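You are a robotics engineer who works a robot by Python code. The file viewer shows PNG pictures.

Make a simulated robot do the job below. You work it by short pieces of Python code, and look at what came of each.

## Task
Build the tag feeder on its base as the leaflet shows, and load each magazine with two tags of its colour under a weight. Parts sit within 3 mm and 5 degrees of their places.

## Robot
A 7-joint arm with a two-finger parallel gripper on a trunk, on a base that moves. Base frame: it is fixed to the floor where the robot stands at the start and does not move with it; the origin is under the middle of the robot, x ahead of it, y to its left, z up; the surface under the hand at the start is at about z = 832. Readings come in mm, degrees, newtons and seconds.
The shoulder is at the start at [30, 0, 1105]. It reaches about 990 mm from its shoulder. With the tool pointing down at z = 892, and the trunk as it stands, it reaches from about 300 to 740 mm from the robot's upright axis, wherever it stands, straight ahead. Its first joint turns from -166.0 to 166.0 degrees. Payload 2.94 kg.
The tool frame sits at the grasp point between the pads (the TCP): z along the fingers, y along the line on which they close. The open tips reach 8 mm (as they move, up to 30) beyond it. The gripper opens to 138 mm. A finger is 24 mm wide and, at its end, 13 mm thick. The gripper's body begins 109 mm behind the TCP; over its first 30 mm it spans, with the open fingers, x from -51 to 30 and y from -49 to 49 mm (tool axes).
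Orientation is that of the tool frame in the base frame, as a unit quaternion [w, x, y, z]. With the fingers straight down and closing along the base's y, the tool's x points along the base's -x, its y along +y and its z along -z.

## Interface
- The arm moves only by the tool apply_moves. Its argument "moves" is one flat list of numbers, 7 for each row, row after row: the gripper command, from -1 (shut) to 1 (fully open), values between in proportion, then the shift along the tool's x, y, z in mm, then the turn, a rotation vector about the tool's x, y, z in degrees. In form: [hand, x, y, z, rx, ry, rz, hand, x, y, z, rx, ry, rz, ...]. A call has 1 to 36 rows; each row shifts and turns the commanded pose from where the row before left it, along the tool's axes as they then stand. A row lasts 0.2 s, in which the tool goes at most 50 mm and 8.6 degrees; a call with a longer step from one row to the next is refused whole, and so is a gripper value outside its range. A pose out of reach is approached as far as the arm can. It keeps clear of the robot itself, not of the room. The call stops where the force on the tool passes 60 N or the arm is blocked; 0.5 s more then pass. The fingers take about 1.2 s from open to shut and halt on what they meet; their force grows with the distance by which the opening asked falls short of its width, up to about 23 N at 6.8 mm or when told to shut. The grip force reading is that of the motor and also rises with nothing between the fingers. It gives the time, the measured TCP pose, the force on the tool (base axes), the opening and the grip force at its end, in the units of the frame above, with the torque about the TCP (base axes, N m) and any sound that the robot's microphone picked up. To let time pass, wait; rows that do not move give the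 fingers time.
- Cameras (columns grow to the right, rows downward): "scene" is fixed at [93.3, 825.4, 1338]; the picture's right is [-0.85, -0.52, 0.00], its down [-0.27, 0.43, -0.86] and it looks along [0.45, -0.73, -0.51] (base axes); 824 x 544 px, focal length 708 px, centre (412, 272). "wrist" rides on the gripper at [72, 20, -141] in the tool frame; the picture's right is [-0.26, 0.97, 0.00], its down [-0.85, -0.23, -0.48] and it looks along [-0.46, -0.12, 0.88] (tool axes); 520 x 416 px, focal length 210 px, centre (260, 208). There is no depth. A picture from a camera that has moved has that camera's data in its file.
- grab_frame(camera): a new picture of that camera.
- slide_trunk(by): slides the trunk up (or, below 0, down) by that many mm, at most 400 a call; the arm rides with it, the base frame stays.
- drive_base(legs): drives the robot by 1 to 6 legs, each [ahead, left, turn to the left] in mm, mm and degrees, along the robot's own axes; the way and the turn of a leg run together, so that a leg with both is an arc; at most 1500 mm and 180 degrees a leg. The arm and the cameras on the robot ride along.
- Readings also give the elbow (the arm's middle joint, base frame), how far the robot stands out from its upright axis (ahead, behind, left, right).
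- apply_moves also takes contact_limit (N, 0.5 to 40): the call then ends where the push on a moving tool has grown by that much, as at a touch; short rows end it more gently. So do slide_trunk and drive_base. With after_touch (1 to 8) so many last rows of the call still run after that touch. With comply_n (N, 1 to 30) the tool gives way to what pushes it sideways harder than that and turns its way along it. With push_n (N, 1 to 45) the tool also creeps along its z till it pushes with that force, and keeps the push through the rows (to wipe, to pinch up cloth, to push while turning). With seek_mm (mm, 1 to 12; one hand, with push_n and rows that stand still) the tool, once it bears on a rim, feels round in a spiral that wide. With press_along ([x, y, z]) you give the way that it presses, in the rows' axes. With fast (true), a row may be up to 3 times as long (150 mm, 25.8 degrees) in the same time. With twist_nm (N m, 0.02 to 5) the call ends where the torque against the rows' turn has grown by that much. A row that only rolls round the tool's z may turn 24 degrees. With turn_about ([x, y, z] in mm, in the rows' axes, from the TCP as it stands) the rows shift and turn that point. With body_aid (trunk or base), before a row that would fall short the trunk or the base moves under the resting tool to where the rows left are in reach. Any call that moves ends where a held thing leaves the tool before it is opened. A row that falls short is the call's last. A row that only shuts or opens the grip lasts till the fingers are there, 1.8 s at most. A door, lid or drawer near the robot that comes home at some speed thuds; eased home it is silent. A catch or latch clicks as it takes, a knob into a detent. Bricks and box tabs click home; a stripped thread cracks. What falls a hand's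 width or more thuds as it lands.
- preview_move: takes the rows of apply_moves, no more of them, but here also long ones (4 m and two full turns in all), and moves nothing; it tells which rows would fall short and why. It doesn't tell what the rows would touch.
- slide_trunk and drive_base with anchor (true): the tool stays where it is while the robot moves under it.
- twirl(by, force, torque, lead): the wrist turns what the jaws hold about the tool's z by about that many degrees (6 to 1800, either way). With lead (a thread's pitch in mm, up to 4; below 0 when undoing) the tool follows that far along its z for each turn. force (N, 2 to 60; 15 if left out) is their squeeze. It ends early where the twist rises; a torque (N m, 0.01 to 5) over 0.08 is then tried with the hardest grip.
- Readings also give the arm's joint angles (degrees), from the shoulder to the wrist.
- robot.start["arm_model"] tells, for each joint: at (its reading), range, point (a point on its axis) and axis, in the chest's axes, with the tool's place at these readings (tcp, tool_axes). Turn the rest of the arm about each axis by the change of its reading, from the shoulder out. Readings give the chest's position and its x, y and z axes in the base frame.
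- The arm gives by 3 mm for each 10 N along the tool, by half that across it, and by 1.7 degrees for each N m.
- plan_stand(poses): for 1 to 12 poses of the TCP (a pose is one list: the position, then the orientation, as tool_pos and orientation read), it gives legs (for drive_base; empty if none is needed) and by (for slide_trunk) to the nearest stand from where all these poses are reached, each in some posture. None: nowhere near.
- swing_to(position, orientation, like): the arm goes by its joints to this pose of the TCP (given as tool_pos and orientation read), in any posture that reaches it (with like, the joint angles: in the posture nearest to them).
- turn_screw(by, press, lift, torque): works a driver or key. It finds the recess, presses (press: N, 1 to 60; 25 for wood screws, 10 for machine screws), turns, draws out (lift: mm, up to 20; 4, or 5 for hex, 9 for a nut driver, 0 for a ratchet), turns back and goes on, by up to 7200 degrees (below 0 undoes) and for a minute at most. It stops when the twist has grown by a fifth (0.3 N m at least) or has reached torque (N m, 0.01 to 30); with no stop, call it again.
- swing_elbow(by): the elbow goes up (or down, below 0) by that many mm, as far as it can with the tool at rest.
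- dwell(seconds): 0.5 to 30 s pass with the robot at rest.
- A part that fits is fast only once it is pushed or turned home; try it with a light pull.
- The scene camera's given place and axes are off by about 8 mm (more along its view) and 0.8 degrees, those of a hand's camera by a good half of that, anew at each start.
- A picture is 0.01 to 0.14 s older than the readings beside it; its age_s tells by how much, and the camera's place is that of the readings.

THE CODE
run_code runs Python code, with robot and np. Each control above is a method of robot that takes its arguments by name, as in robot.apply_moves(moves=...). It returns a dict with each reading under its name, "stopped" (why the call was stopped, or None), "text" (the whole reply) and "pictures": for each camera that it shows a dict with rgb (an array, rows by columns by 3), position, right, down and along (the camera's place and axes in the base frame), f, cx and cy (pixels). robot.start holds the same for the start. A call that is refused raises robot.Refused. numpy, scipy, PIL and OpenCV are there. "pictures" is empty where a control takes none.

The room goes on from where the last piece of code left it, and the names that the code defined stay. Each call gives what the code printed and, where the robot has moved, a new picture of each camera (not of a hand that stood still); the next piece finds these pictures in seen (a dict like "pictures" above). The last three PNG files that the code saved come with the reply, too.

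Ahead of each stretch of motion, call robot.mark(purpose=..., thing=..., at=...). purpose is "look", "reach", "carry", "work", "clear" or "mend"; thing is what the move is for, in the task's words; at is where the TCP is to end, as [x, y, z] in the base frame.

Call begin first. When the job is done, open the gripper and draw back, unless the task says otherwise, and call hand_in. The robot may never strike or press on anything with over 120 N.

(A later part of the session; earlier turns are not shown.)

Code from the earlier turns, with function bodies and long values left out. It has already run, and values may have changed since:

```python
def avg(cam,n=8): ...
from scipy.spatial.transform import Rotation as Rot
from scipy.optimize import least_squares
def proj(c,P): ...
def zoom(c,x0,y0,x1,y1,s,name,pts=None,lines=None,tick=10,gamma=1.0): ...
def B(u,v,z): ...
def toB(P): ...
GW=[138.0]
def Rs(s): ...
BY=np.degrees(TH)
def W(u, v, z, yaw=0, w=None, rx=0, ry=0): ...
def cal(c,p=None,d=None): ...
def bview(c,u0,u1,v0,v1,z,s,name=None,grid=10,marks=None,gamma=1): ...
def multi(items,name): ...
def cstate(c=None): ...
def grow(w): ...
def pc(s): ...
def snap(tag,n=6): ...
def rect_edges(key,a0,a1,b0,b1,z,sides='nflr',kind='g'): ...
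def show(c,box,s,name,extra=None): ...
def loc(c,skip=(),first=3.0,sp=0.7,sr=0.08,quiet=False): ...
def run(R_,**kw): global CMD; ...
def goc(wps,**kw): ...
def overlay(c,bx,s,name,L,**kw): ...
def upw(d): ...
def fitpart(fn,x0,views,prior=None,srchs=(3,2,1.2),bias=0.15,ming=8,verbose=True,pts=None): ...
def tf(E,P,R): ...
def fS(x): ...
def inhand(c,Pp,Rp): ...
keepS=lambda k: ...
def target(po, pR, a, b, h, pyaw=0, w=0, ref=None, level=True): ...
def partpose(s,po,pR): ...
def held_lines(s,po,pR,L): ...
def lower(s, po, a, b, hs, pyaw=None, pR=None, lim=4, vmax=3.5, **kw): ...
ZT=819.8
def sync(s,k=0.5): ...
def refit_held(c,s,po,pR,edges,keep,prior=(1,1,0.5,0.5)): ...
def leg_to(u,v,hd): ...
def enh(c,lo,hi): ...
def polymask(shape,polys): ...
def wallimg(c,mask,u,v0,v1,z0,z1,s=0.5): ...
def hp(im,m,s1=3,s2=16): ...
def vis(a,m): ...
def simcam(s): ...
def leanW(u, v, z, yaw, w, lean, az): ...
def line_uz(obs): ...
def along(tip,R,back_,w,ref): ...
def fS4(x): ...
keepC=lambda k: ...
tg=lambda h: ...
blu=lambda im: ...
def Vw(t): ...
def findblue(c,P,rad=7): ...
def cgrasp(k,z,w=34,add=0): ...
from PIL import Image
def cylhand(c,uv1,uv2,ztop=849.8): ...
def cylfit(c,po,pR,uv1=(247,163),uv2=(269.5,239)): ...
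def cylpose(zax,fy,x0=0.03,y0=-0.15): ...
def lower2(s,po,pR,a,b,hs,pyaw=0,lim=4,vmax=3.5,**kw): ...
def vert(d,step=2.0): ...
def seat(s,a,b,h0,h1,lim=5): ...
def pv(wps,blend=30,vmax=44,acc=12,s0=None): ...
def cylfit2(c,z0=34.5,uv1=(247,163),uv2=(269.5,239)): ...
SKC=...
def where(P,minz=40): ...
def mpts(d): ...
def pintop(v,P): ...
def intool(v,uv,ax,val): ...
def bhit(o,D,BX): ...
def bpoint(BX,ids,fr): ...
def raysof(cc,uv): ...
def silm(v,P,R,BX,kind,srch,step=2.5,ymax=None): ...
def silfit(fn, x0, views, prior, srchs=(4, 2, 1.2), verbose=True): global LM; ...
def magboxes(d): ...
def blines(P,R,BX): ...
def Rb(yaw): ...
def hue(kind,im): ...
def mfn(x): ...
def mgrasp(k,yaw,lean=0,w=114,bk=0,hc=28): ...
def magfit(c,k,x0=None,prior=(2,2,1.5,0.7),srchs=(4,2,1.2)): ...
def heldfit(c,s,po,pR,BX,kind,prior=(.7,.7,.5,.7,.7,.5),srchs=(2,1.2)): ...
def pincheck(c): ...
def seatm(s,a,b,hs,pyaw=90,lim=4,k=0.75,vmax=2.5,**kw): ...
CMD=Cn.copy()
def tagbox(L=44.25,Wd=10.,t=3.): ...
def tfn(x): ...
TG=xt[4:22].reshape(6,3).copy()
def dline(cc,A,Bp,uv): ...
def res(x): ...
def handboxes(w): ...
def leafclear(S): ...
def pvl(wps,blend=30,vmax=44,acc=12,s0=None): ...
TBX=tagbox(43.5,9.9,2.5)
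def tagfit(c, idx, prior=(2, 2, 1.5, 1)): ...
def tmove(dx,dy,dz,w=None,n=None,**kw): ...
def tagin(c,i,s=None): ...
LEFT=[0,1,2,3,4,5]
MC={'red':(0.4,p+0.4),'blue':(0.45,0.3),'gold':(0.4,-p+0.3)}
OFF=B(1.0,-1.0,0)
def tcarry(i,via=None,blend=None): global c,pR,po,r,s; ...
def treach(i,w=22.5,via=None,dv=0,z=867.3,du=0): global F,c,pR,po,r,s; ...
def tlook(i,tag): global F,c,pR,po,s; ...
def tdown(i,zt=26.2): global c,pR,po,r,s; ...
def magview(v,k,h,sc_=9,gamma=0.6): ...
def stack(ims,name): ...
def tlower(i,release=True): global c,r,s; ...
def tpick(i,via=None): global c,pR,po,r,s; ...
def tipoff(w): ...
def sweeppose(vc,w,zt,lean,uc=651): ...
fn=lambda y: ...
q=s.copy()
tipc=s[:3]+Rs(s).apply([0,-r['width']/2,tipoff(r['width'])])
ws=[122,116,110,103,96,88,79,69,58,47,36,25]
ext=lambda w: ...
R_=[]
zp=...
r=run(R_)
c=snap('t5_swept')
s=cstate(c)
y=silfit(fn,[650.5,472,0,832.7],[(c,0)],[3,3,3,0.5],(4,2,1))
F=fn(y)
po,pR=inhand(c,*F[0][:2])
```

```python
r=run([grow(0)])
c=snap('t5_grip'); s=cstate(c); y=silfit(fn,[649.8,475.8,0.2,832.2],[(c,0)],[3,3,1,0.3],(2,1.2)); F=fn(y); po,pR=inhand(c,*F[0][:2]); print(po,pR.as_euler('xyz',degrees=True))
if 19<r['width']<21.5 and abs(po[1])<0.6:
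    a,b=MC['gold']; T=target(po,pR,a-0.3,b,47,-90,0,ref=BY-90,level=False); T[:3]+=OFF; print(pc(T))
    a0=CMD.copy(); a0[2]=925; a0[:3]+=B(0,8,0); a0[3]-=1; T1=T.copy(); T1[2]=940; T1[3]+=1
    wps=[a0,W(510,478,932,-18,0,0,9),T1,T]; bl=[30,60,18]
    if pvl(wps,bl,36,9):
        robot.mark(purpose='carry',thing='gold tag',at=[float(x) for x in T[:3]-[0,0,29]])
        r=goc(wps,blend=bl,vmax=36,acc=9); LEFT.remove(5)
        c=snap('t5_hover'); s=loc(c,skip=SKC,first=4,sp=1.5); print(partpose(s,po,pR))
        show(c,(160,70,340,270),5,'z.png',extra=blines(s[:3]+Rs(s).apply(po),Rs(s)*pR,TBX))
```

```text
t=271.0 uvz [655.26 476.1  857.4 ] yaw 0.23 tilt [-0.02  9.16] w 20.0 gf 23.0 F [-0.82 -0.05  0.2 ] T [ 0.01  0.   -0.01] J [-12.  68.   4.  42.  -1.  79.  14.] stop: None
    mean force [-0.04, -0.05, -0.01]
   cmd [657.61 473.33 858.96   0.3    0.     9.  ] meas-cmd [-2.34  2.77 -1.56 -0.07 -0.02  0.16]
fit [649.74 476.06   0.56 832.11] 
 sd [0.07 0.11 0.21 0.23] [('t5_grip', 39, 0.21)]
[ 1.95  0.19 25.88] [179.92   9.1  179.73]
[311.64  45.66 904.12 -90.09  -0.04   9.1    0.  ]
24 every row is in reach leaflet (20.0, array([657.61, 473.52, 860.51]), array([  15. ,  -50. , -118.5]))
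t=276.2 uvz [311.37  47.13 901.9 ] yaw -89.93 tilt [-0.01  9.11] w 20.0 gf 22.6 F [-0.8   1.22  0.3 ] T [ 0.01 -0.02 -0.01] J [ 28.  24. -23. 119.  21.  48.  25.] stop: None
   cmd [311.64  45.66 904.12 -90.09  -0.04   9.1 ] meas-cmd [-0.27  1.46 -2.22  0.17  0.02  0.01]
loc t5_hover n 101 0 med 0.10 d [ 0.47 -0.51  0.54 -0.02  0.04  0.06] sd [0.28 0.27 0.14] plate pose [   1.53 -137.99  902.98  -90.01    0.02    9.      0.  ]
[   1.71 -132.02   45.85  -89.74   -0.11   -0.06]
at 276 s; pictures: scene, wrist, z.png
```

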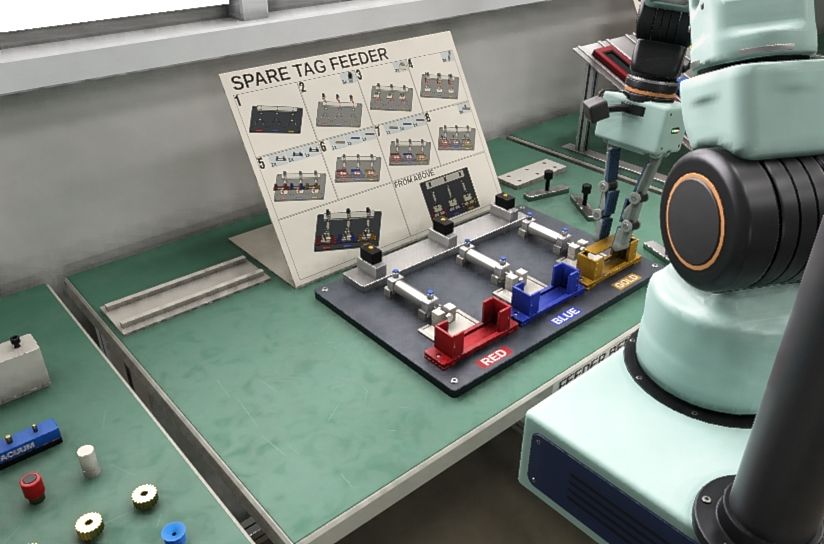

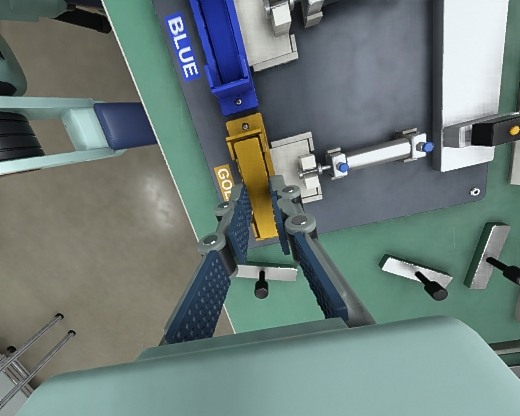

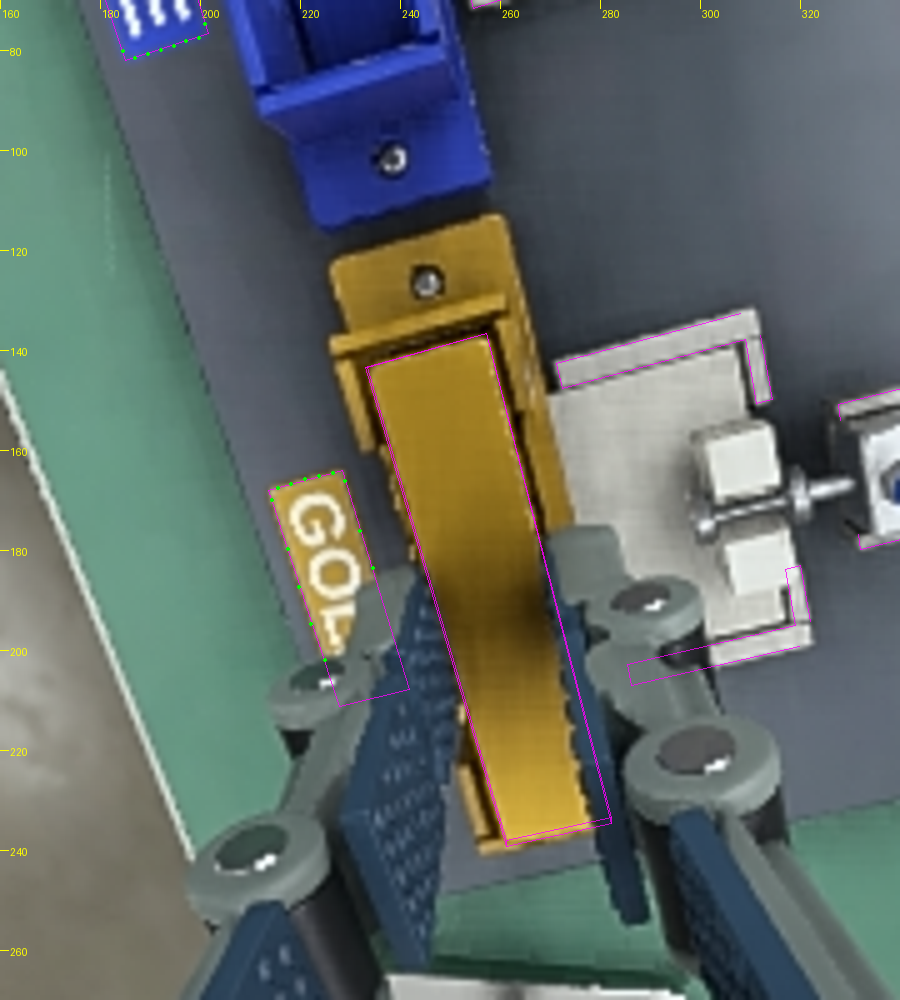

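```python
a,b=MC['gold']
r=seatm(s,a-0.5,b,[43.5,18.2],pyaw=-90,lim=3,k=0.8,vmax=5)
c=c0=snap('t5_set'); s=loc(c,skip=SKC,first=3,sp=1.5); cur=partpose(s,po,pR); print(cur)
if cur[2]<20.5:
    robot.mark(purpose='clear',thing='gold tag',at=[float(x) for x in s[:3]+[0,0,60]])
    r=run([grow(28)]); c=snap('t5_in'); s=loc(c,skip=SKC,first=3,sp=1.5)
stack([magview(c0,'gold',cur[2]+2.5),magview(c,'gold',5)],'z.png')
```

```text
shift [-1.47  0.23]
t=278.1 uvz [309.64  47.63 874.1 ] yaw -90.09 tilt [0.16 9.09] w 20.0 gf 22.7 F [ 0.37 -0.51 -1.  ] T [-0.01 -0.03  0.04] J [ 29.  28. -22. 120.  23.  44.  22.] stop: None
   cmd [310.2   45.95 876.46 -90.31  -0.03   9.1 ] meas-cmd [-0.56  1.69 -2.36  0.22  0.19 -0.02]
loc t5_set n 74 0 med 0.19 d [ 0.2  -0.43  1.02  0.03 -0.    0.02] sd [0.29 0.28 0.14] plate pose [  -0.08 -137.04  875.44  -90.27    0.12    9.12    0.  ]
[   0.09 -131.02   18.33  -89.99    0.02   -0.15]
t=278.7 uvz [309.64  47.63 874.1 ] yaw -90.09 tilt [0.16 9.09] w 28.1 gf 0.1 F [ 0.5  -0.26 -0.8 ] T [ 0.03  0.01 -0.01] J [ 29.  28. -22. 120.  23.  44.  22.] stop: None
    mean force [-0.14, -0.1, -0.05]
   cmd [310.2   45.95 876.46 -90.31  -0.03   9.1 ] meas-cmd [-0.56  1.69 -2.36  0.22  0.19 -0.02]
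loc t5_in n 73 0 med 0.17 d [ 0.24 -0.37  1.04  0.02  0.    0.02] sd [0.29 0.27 0.14] plate pose [  -0.1  -137.01  875.48  -90.27    0.11    9.11   28.  ]
at 279 s; pictures: scene, wrist, z.png
```

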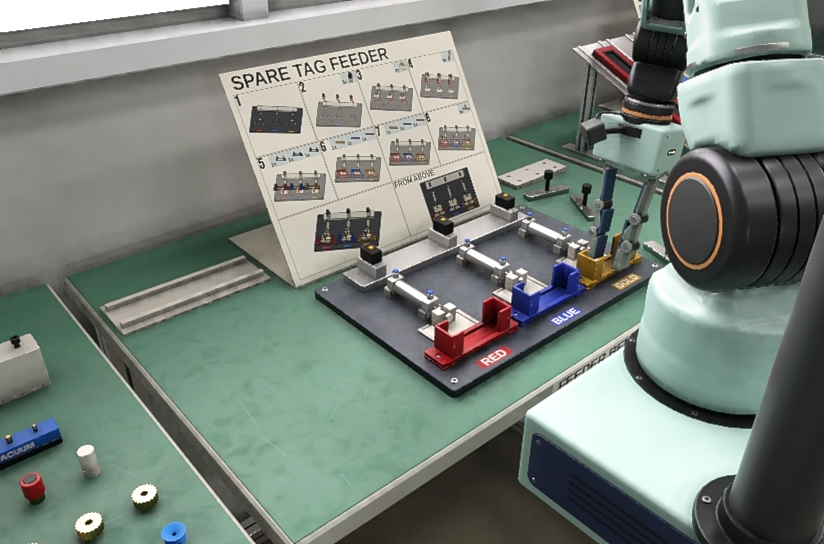

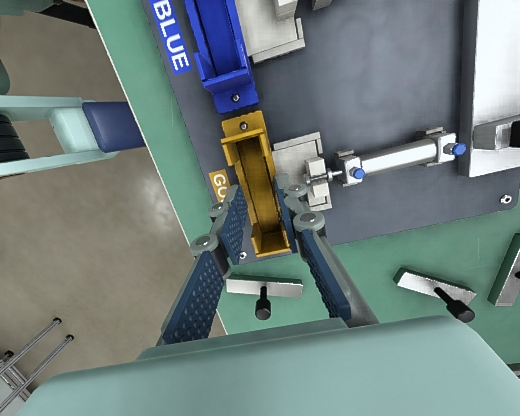

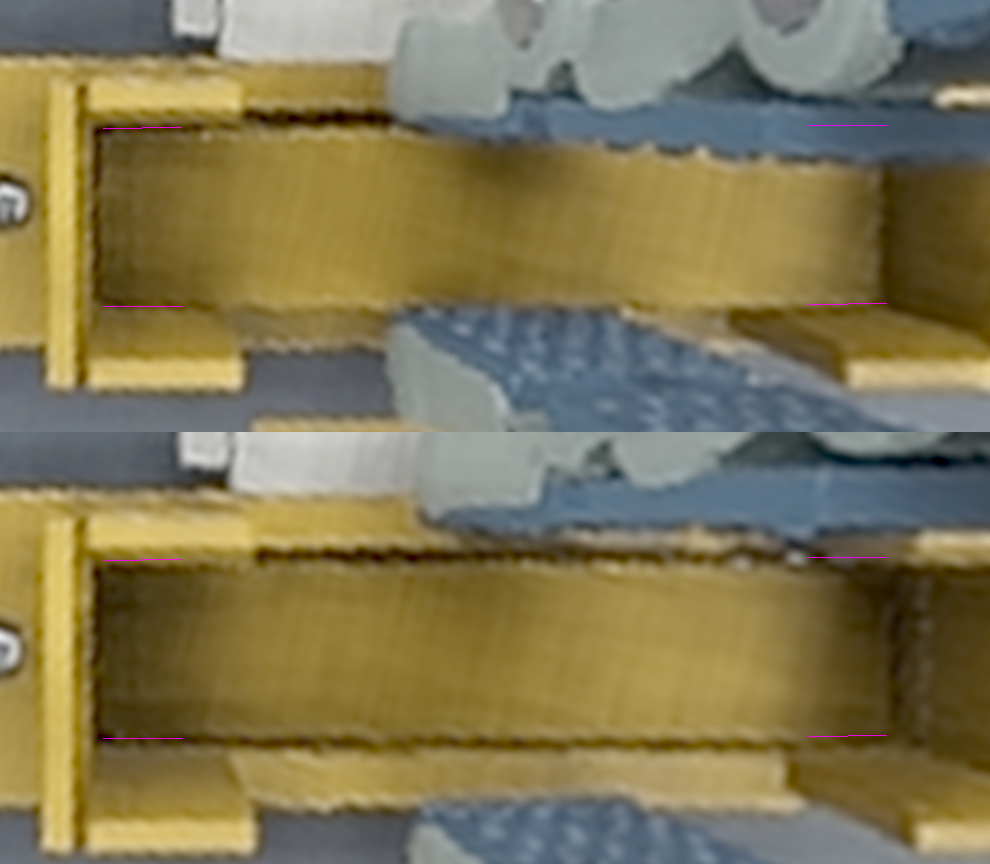

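```python
ims=[bview(Vw(t),220,590,-170,-20,ZT+8,2.2,grid=20) for t in['t5_in','t4_hover','gold_clear','red_open','blue_open']]
O=Image.new('RGB',(ims[0].width*5,ims[0].height)); [O.paste(I,(ims[0].width*i,0)) for i,I in enumerate(ims)]; O.save('z.png')
multi([(c,215,265,315,330,7),(Vw('gold_set2'),80,125,160,235,6)],'z2.png')
```

```text
at 279 s; pictures: z.png, z2.png
```

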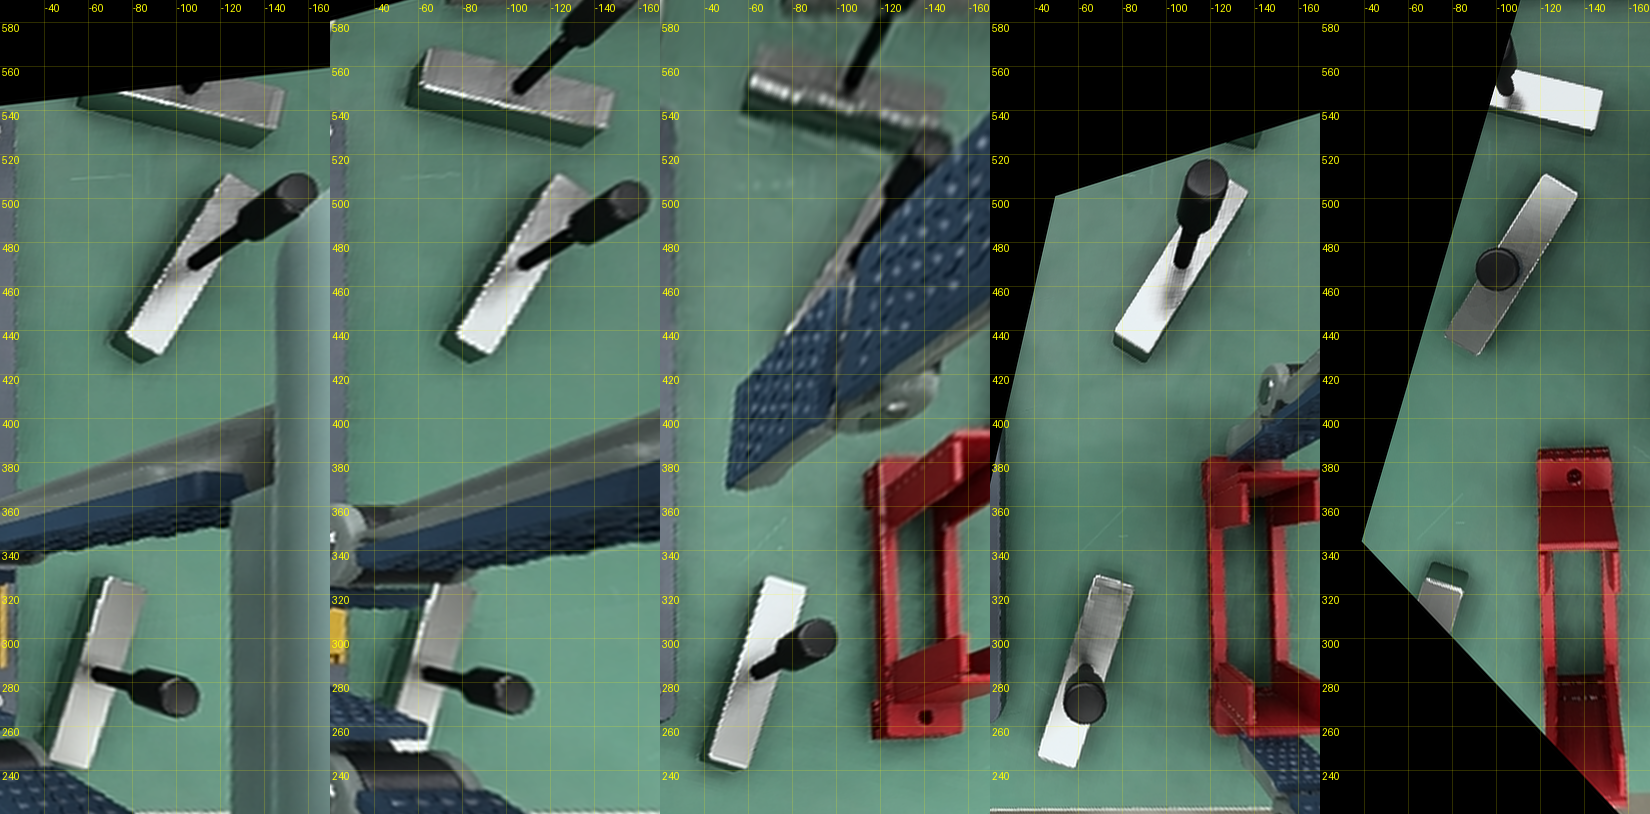

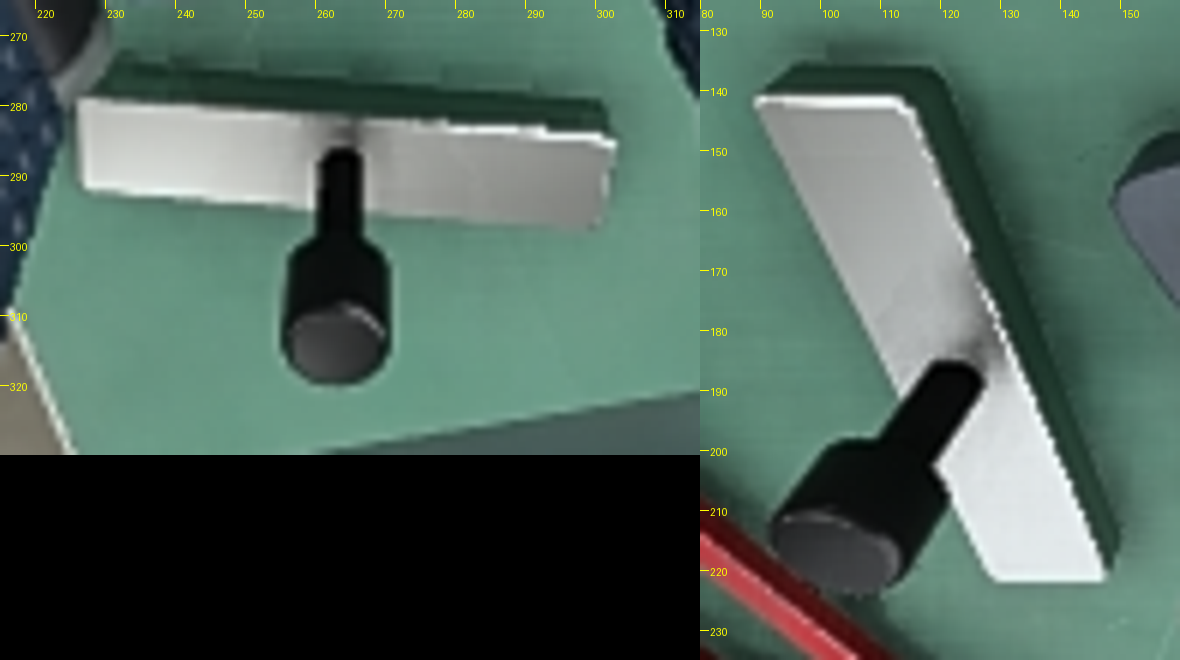

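```python
W0=np.array([[284.5,-63.5,-16.6],[470,-106.5,-31],[549.5,-105,-103]])
def wedges(L,Wd,H): return rect_edges(('w',),-L,L,-Wd,Wd,H,'nflr','R')
def wfn(x):
    E=[]
    for i in range(3): E+=[((i,)+k,A,Bp,In,kd) for k,A,Bp,In,kd in tf(wedges(*x[:3]),B(x[3+3*i],x[4+3*i],ZT),Rb(x[5+3*i]))]
    return E
vs=[(Vw(t),None) for t in['t5_in','t4_hover','t4_in','t5_hover','gold_clear','gold_set2','red_open','blue_open','cyl3_hover','valve3_hover','valve1_hover']]
x=fitpart(wfn,[43,9,8]+list(W0.ravel()),vs,prior=[2,1,2]+[3,3,3]*3,srchs=(3,2,1.2)); WD=x[:3]; WPOS=x[3:].reshape(3,3)
obs=[(cal(c),np.array([263,314.3])),(cal(Vw('gold_set2')),np.array([102.3,216.8])),(cal(Vw('red_open')),np.array([172,114.5]))]
rr=least_squares(lambda q:np.concatenate([proj(cc,B(*q))-uv for cc,uv in obs]),[284.5,-63.5,865]); print('knob top',rr.x,rr.fun)
KZ=rr.x[2]
def circ(P,rad): t=np.linspace(0,2*np.pi,25); return P+np.stack([rad*np.cos(t),rad*np.sin(t),0*t],1)
def wlines(P,R): return blines(P,R,np.array([[[-WD[0],-WD[1],0],[WD[0],WD[1],WD[2]]]]))+[P+R.apply(circ(np.array([0,0,z]),rd)) for z,rd in((KZ-ZT,7.5),(KZ-ZT-15,7.5),(WD[2],3.7))]
L=wlines(B(*WPOS[0,:2],ZT),Rb(WPOS[0,2]))
I1=overlay(c,(215,265,315,330),7,'z.png',L); I2=overlay(Vw('gold_set2'),(80,125,160,235),6,'z.png',L)
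O=Image.new('RGB',(1180,660)); O.paste(I1,(0,0)); O.paste(I2,(700,0)); O.save('z.png')
```

```text
fit [  43.14    9.27    8.65  284.19  -63.85  -17.52  469.76 -107.14  -31.84  549.43 -104.66 -103.3 ] sd [0.03 0.02 0.04 0.05 0.04 0.07 0.04 0.04 0.07 0.05 0.06 0.1 ] [(83, 0.17), (80, 0.22), (84, 0.21), (91, 0.2), (66, 0.27), (69, 0.23), (64, 0.87), (101, 0.16), (82, 0.19), (52, 0.17), (66, 0.33)]
knob top [284.41 -63.3  865.76] [ 0.31 -0.11  1.4   0.26 -0.89  1.2 ]
at 279 s; pictures: z.png
```

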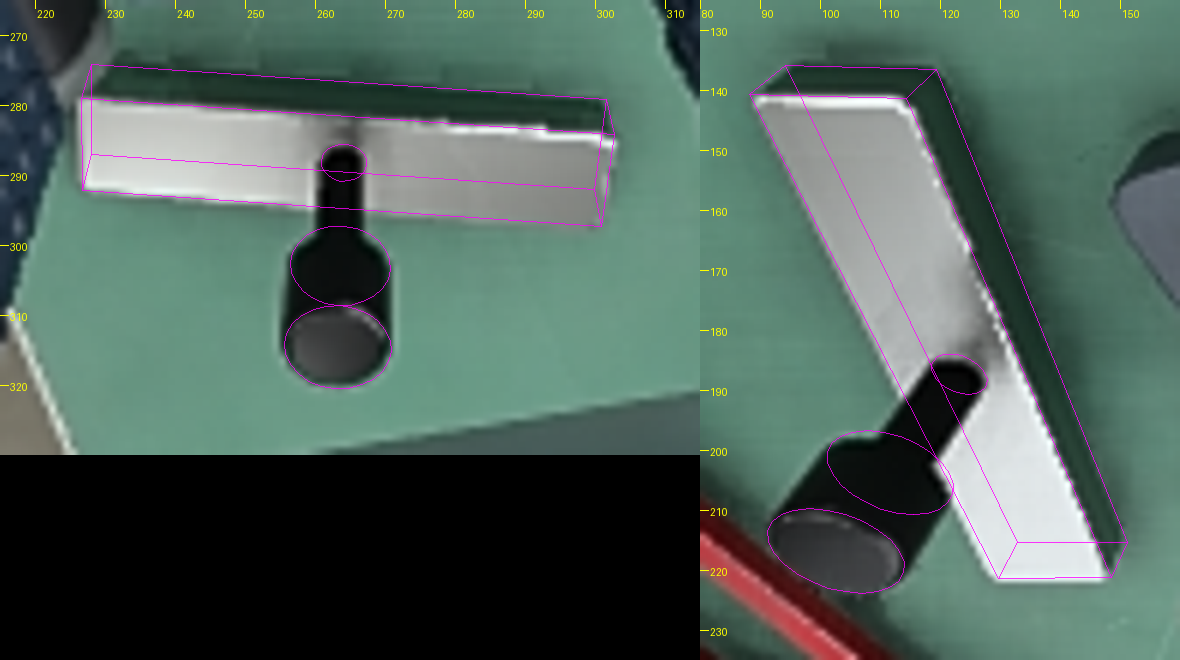

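```python
def wfit(c,i,prior=(2,2,2,0.5)):
    fn=lambda x:tf(wedges(*WD),B(x[0],x[1],x[3]),Rb(x[2]))
    x=fitpart(fn,list(WPOS[i])+[ZT],[(c,None)],prior=prior,srchs=(4,2,1.2)); P,R=B(x[0],x[1],x[3]),Rb(x[2]); po,pR=inhand(c,P,R); print('in tool',po,pR.as_euler('xyz',degrees=True))
    overlay(c,(190,100,330,260),6,'z.png',wlines(P,R)); return po,pR
def wreach(i,off=(0.7,-1.2)):
    global r,c,s,po,pR
    Tg=W(WPOS[i,0]+off[0],WPOS[i,1]+off[1],877,WPOS[i,2],28); T1=Tg.copy(); T1[2]=940
    a0=CMD.copy(); a0[2]=max(940,CMD[2]+58); a0[4:6]*=0.7
    if not pvl([a0,T1,Tg],[24,24]): return False
    robot.mark(purpose='reach',thing='weight',at=[float(x) for x in Tg[:3]])
    r=goc([a0,T1,Tg],blend=[24,24],vmax=44,acc=12)
    c=snap('w%d_open'%i); s=cstate(c); po,pR=wfit(c,i); return True
wreach(0)
```

```text
16 every row is in reach leaflet (224.6, array([310.2 ,  45.95, 878.44]), array([-14. ,  35.5,  -0.1]))
t=282.3 uvz [285.72 -62.88 875.5 ] yaw -17.39 tilt [-0.01  0.36] w 28.1 gf 0.1 F [-0.93 -0.39  0.3 ] T [-0.03  0.01  0.02] J [ 46.  30. -12. 112.  10.  39. -47.] stop: None
   cmd [284.89 -65.05 877.   -17.52   0.    -0.  ] meas-cmd [ 0.83  2.17 -1.5   0.12 -0.01  0.36]
fit [284.69 -63.27 -18.11 820.07] sd [0.11 0.09 0.15 0.34] [(35, 0.09)]
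in tool [ 0.55 -0.36 55.19] [ 179.95    0.29 -179.28]
at 282 s; pictures: scene, wrist, z.png
```

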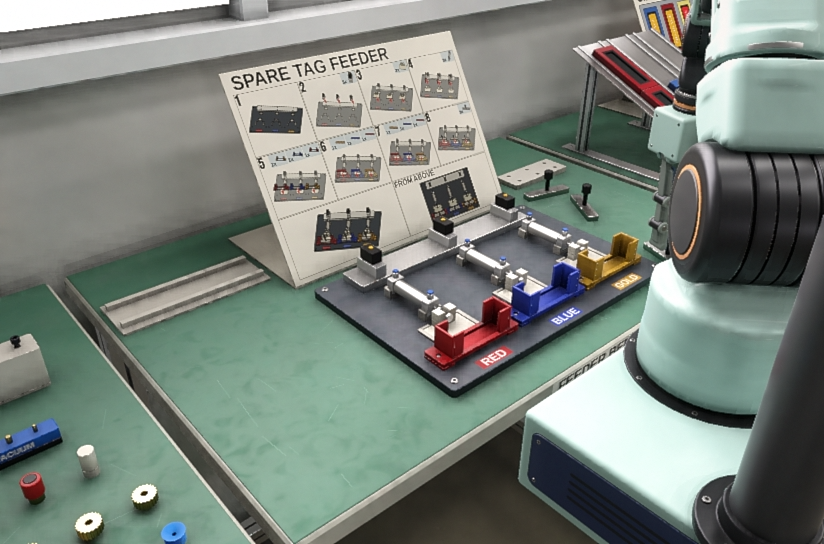

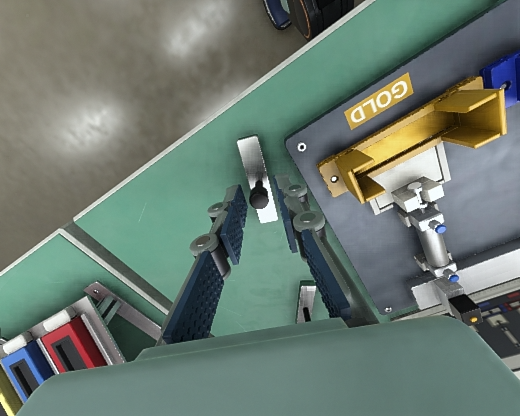

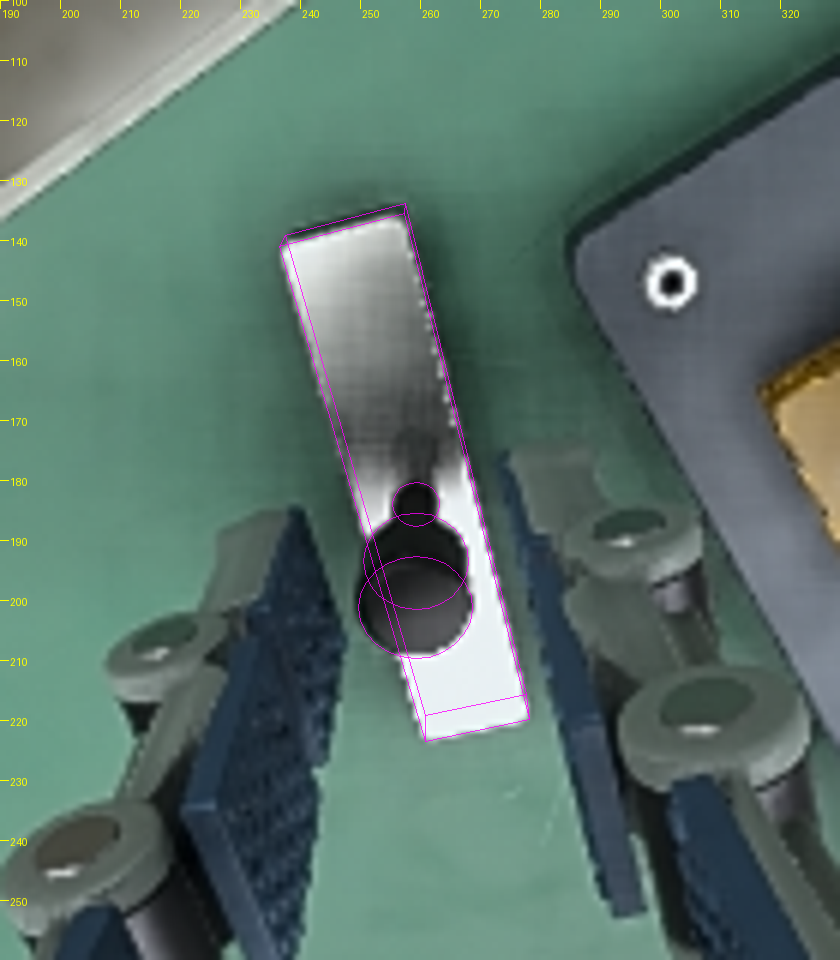

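```python
def wheld(c,s,po,pR):
    R=Rs(s); fn=lambda x:tf(wedges(*WD),s[:3]+R.apply(po+[x[0],x[1],0]),R*pR*Rot.from_rotvec([0,x[3],x[2]],degrees=True))
    x=fitpart(fn,[0,0,0,0],[(c,None)],prior=(1,1,2,1),srchs=(2.5,1.2)); return po+[x[0],x[1],0],pR*Rot.from_rotvec([0,x[3],x[2]],degrees=True)
def wcarry(i,k):
    global r,c,s,po,pR
    r=run([grow(0)]); c=snap('w%d_grip'%i); s=cstate(c); po,pR=wfit(c,i)
    if not 13<r['width']<17: return False
    a,b=MC[k]; T=target(po,pR,a-0.3,b,47,-90,0,ref=BY-90); T[:3]+=OFF*0.7
    a0=CMD.copy(); a0[2]=958; T1=T.copy(); T1[2]=962
    wps=[a0,T1,T]; bl=[30,14]
    if not pvl(wps,bl,34,8): return False
    robot.mark(purpose='carry',thing='weight',at=[float(x) for x in T[:3]-[0,0,42]])
    r=goc(wps,blend=bl,vmax=34,acc=8)
    c=snap('w%d_hover'%i); s=loc(c,skip=SKC,first=4,sp=1.5); print(partpose(s,po,pR))
    po,pR=wheld(c,s,po,pR); print(partpose(s,po,pR))
    show(c,(190,90,330,260),6,'z.png',extra=wlines(s[:3]+Rs(s).apply(po),Rs(s)*pR)); return True
print(wcarry(0,'red'))
```

```text
t=283.1 uvz [285.92 -62.82 875.7 ] yaw -17.39 tilt [-0.04  0.25] w 16.2 gf 22.9 F [ 0.42  0.66 -0.4 ] T [0.01 0.   0.  ] J [ 46.  30. -12. 112.  10.  39. -47.] stop: None
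    mean force [0.0, -0.14, -0.03]
   cmd [284.89 -65.05 877.   -17.52   0.    -0.  ] meas-cmd [ 1.02  2.23 -1.3   0.12 -0.04  0.25]
fit [284.77 -63.15 -18.16 820.21] sd [0.12 0.12 0.2  0.4 ] [(26, 0.11)]
in tool [ 0.7  -0.29 55.22] [ 179.94    0.22 -179.23]
19 every row is in reach leaflet (242.8, array([311.07, 315.44, 934.09]), array([-12.  ,  23.5 ,  30.13]))
t=288.1 uvz [310.25 316.06 933.5 ] yaw -88.80 tilt [0.18 0.14] w 16.2 gf 23.0 F [ 0.92  0.08 -1.9 ] T [-0.01  0.02 -0.03] J [-32.   1. -32. 142.   1.  37.  89.] stop: None
   cmd [311.07 315.44 934.09 -89.06  -0.    -0.  ] meas-cmd [-0.82  0.62 -0.59  0.26  0.18  0.14]
loc w0_hover n 114 0 med 0.10 d [ 0.21  0.19  0.91 -0.02  0.03  0.08] sd [0.35 0.21 0.22] plate pose [  0.36 131.94 934.75 -88.93   0.24   0.04   0.  ]
[ -0.17 132.66  47.67 -89.7   -0.18  -0.3 ]
fit [ 0.56 -0.04 -0.02 -0.59] sd [0.11 0.1  0.18 0.4 ] [(26, 0.15)]
[ -0.23 133.22  47.67 -89.71  -0.78  -0.3 ]
True
at 288 s; pictures: scene, wrist, z.png
```

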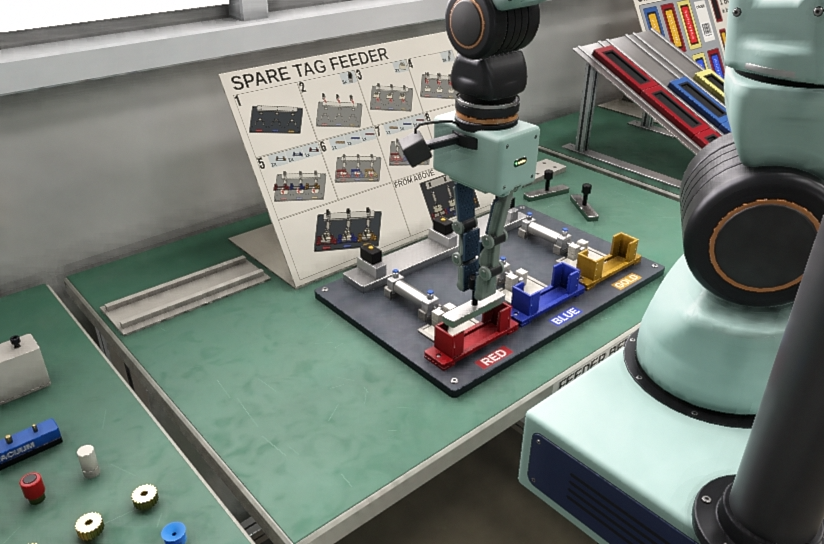

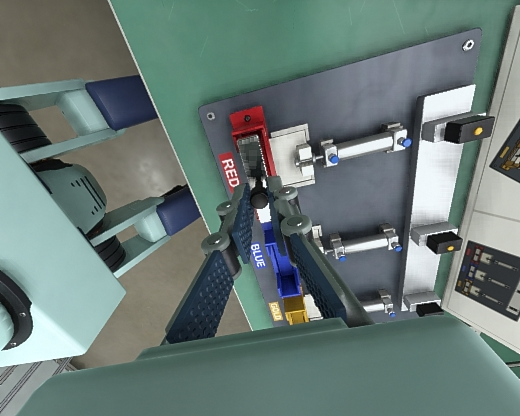

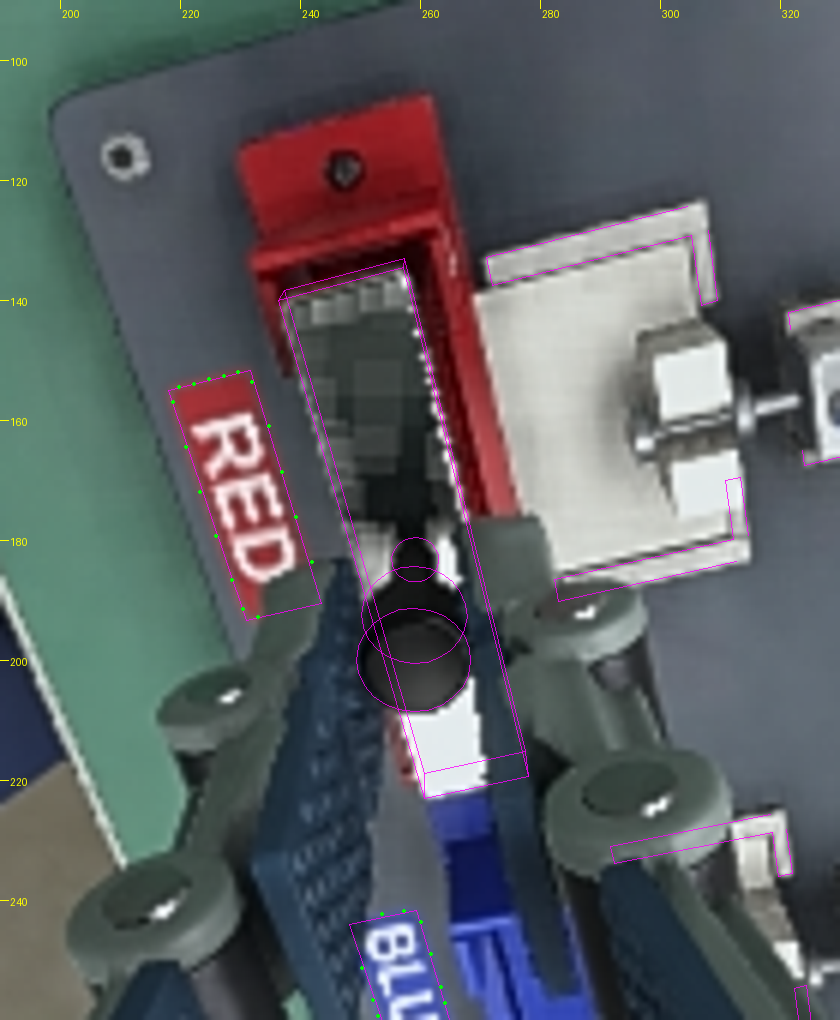

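```python
def wlower(i,k):
    global r,c,s,po,pR
    a,b=MC[k]; h0=partpose(s,po,pR)[2]
    r=seatm(s,a-0.2,b,[min(43.5,h0-1.5),1.5],pyaw=-90,lim=3.5,k=0.8,vmax=4.5)
    c=snap('w%d_set'%i); s=loc(c,skip=SKC,first=3,sp=1.5); print(partpose(s,po,pR))
    p2,R2=wheld(c,s,po,pR); print(partpose(s,p2,R2))
    show(c,(190,90,330,260),6,'z.png',extra=wlines(s[:3]+Rs(s).apply(po),Rs(s)*pR))
wlower(0,'red')
```

```text
shift [ 0.34 -0.63]
t=290.9 uvz [311.97 316.59 893.2 ] yaw -89.21 tilt [0. 0.] w 16.2 gf 23.0 F [ 0.89  0.17 -0.4 ] T [ 0.03 -0.05  0.01] J [-34.  10. -34. 144.  11.  29.  79.] stop: stopped in row 12: the force on the tool changed by as much as was asked; the commanded pose now lies on the row's line, as far along as the tool got
   cmd [311.6  314.78 893.5  -89.29  -0.     0.  ] meas-cmd [ 0.37  1.81 -0.3   0.07  0.   -0.  ]
loc w0_set n 98 0 med 0.10 d [0.6  0.36 0.71 0.02 0.19 0.03] sd [0.39 0.19 0.2 ] plate pose [  2.3  132.17 893.75 -89.37   0.23  -0.05   0.  ]
[  1.73 133.38   6.66 -90.15  -0.86  -0.3 ]
fit [ 1.5  -0.03 -0.6   3.43] sd [0.14 0.12 0.25 0.47] [(25, 0.17)]
[  1.68 134.88   6.66 -90.77   2.56  -0.31]
at 291 s; pictures: scene, wrist, z.png
```

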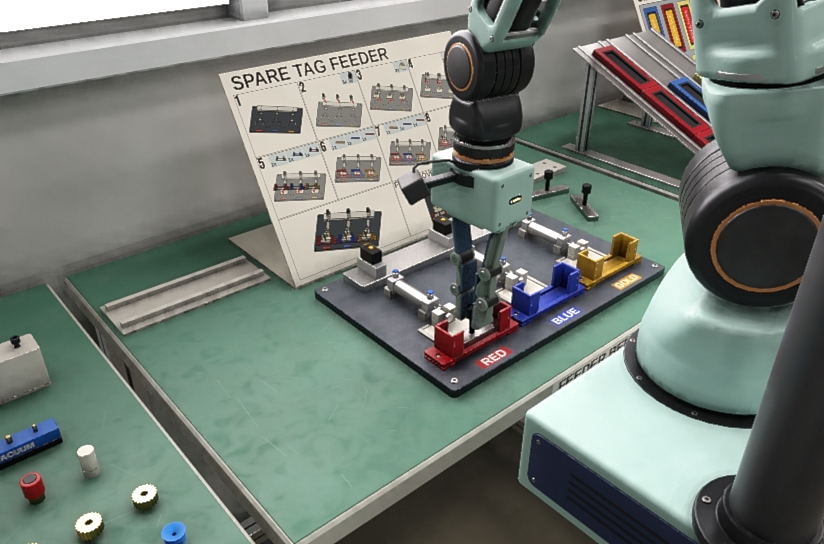

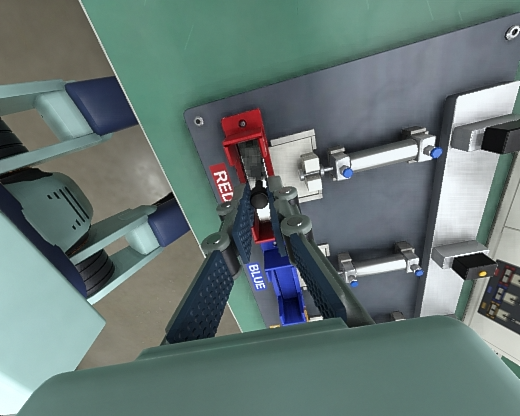

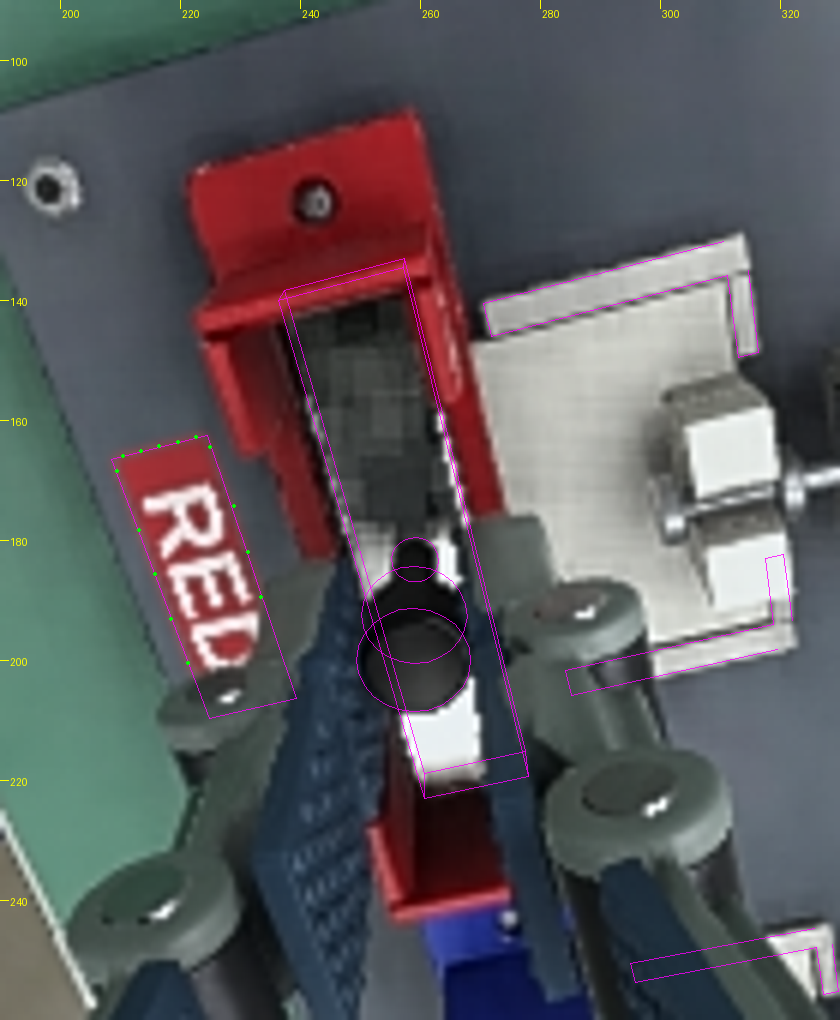

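```python
robot.mark(purpose='clear',thing='weight',at=[float(x) for x in s[:3]+[0,0,55]])
r=run([grow(28)]); c=snap('w0_in'); s=loc(c,skip=SKC,first=3,sp=1.5)
I=magview(c,'red',14.7,gamma=0.8); I.save('z2.png')
wreach(1,off=(0.3,-1.5))
```

```text
t=291.6 uvz [311.84 316.66 893.1 ] yaw -89.21 tilt [0. 0.] w 28.7 gf 0.0 F [ 0.7   0.43 -0.9 ] T [-0.    0.01 -0.01] J [-34.  10. -34. 144.  11.  29.  79.] stop: None
    mean force [0.32, 0.32, -0.11]
   cmd [311.6  314.78 893.5  -89.29  -0.     0.  ] meas-cmd [ 0.24  1.88 -0.4   0.07  0.   -0.  ]
loc w0_in n 98 0 med 0.10 d [0.58 0.35 0.75 0.02 0.19 0.03] sd [0.38 0.19 0.2 ] plate pose [  2.18 132.16 893.75 -89.37   0.23  -0.05  28.  ]
17 every row is in reach leaflet (101.6, array([ 470.06, -108.64,  877.  ]), array([-12. ,  27.5,  29.9]))
t=295.3 uvz [ 469.77 -106.31  876.  ] yaw -31.88 tilt [-0.15 -0.06] w 28.4 gf 0.0 F [ 0.72 -0.3  -0.7 ] T [ 0.   -0.01 -0.03] J [ 28.  52. -26.  75.  24.  59. -27.] stop: None
   cmd [ 470.06 -108.64  877.    -31.84    0.     -0.  ] meas-cmd [-0.29  2.33 -1.   -0.04 -0.15 -0.06]
fit [ 469.36 -106.18  -31.89  819.77] sd [0.1  0.11 0.18 0.31] [(34, 0.1)]
in tool [ 0.66 -0.69 56.25] [ 179.85   -0.1  -179.99]
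at 295 s; pictures: scene, wrist, z2.png, z.png
```

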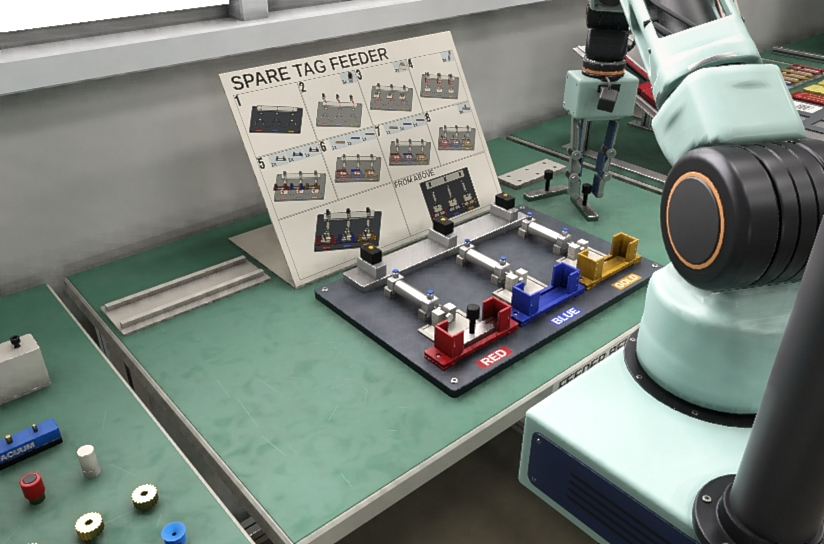

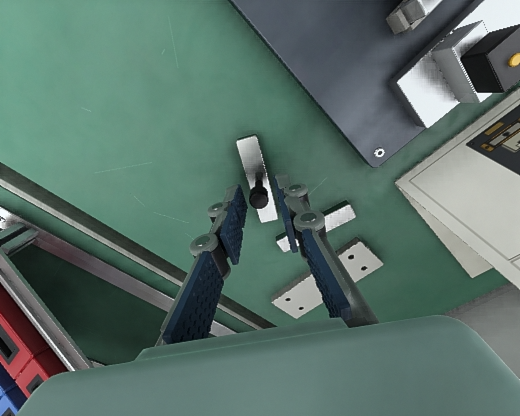

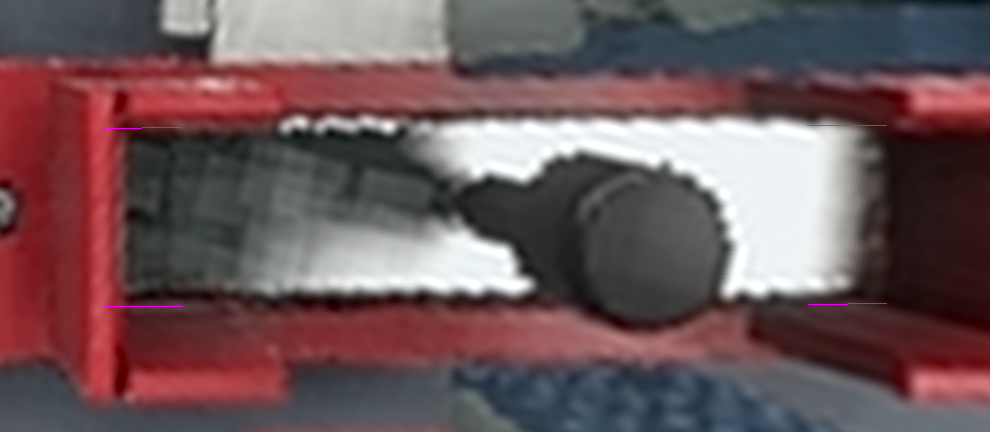

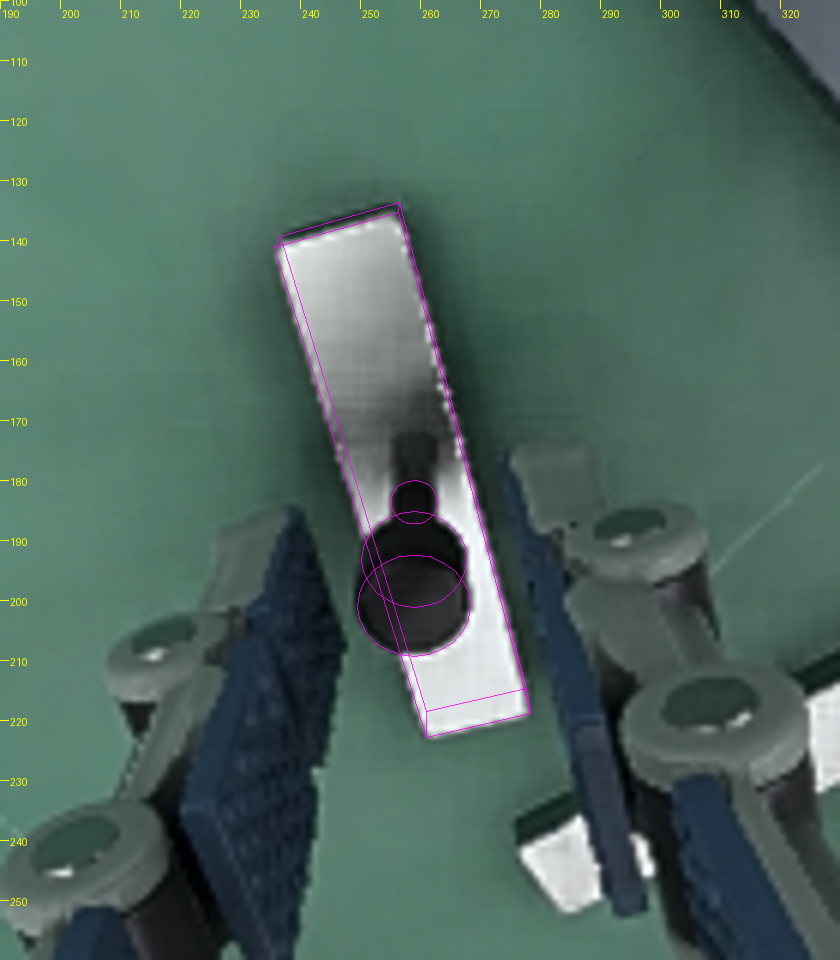

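```python
print(wcarry(1,'blue'))
```

```text
t=296.1 uvz [ 469.64 -106.56  875.7 ] yaw -31.88 tilt [-0.15 -0.06] w 16.1 gf 23.1 F [-0.37  0.51 -0.4 ] T [ 0.   -0.01 -0.02] J [ 28.  52. -26.  75.  24.  59. -27.] stop: None
    mean force [-0.18, 0.17, 0.12]
   cmd [ 470.06 -108.64  877.    -31.84    0.     -0.  ] meas-cmd [-0.42  2.08 -1.3  -0.04 -0.15 -0.06]
fit [ 469.17 -106.04  -31.96  819.9 ] sd [0.11 0.14 0.24 0.36] [(26, 0.14)]
in tool [ 0.97 -0.41 55.87] [ 179.86   -0.1  -179.93]
18 every row is in reach leaflet (105.6, array([ 470.06, -108.64,  878.33]), array([-12.  ,  23.5 ,  30.13]))
t=300.0 uvz [311.09 184.56 931.8 ] yaw -89.53 tilt [0.37 0.27] w 16.1 gf 23.0 F [-0.16 -0.15 -1.6 ] T [-0.02  0.02  0.01] J [-20.   7. -47. 137.   9.  38.  56.] stop: None
   cmd [311.62 183.04 934.74 -89.76   0.    -0.  ] meas-cmd [-0.53  1.52 -2.94  0.22  0.37  0.27]
loc w1_hover n 106 0 med 0.09 d [ 0.28  0.15  0.71 -0.05  0.02  0.09] sd [0.27 0.25 0.14] plate pose [  1.31  -0.23 933.6  -89.66   0.34   0.15   0.  ]
[  0.56   0.88  45.87 -89.73   0.25  -0.48]
fit [ 0.39  0.   -0.32 -0.33] sd [0.12 0.13 0.23 0.43] [(24, 0.23)]
[  0.56   1.27  45.87 -90.05  -0.08  -0.49]
True
at 300 s; pictures: scene, wrist, z.png
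```

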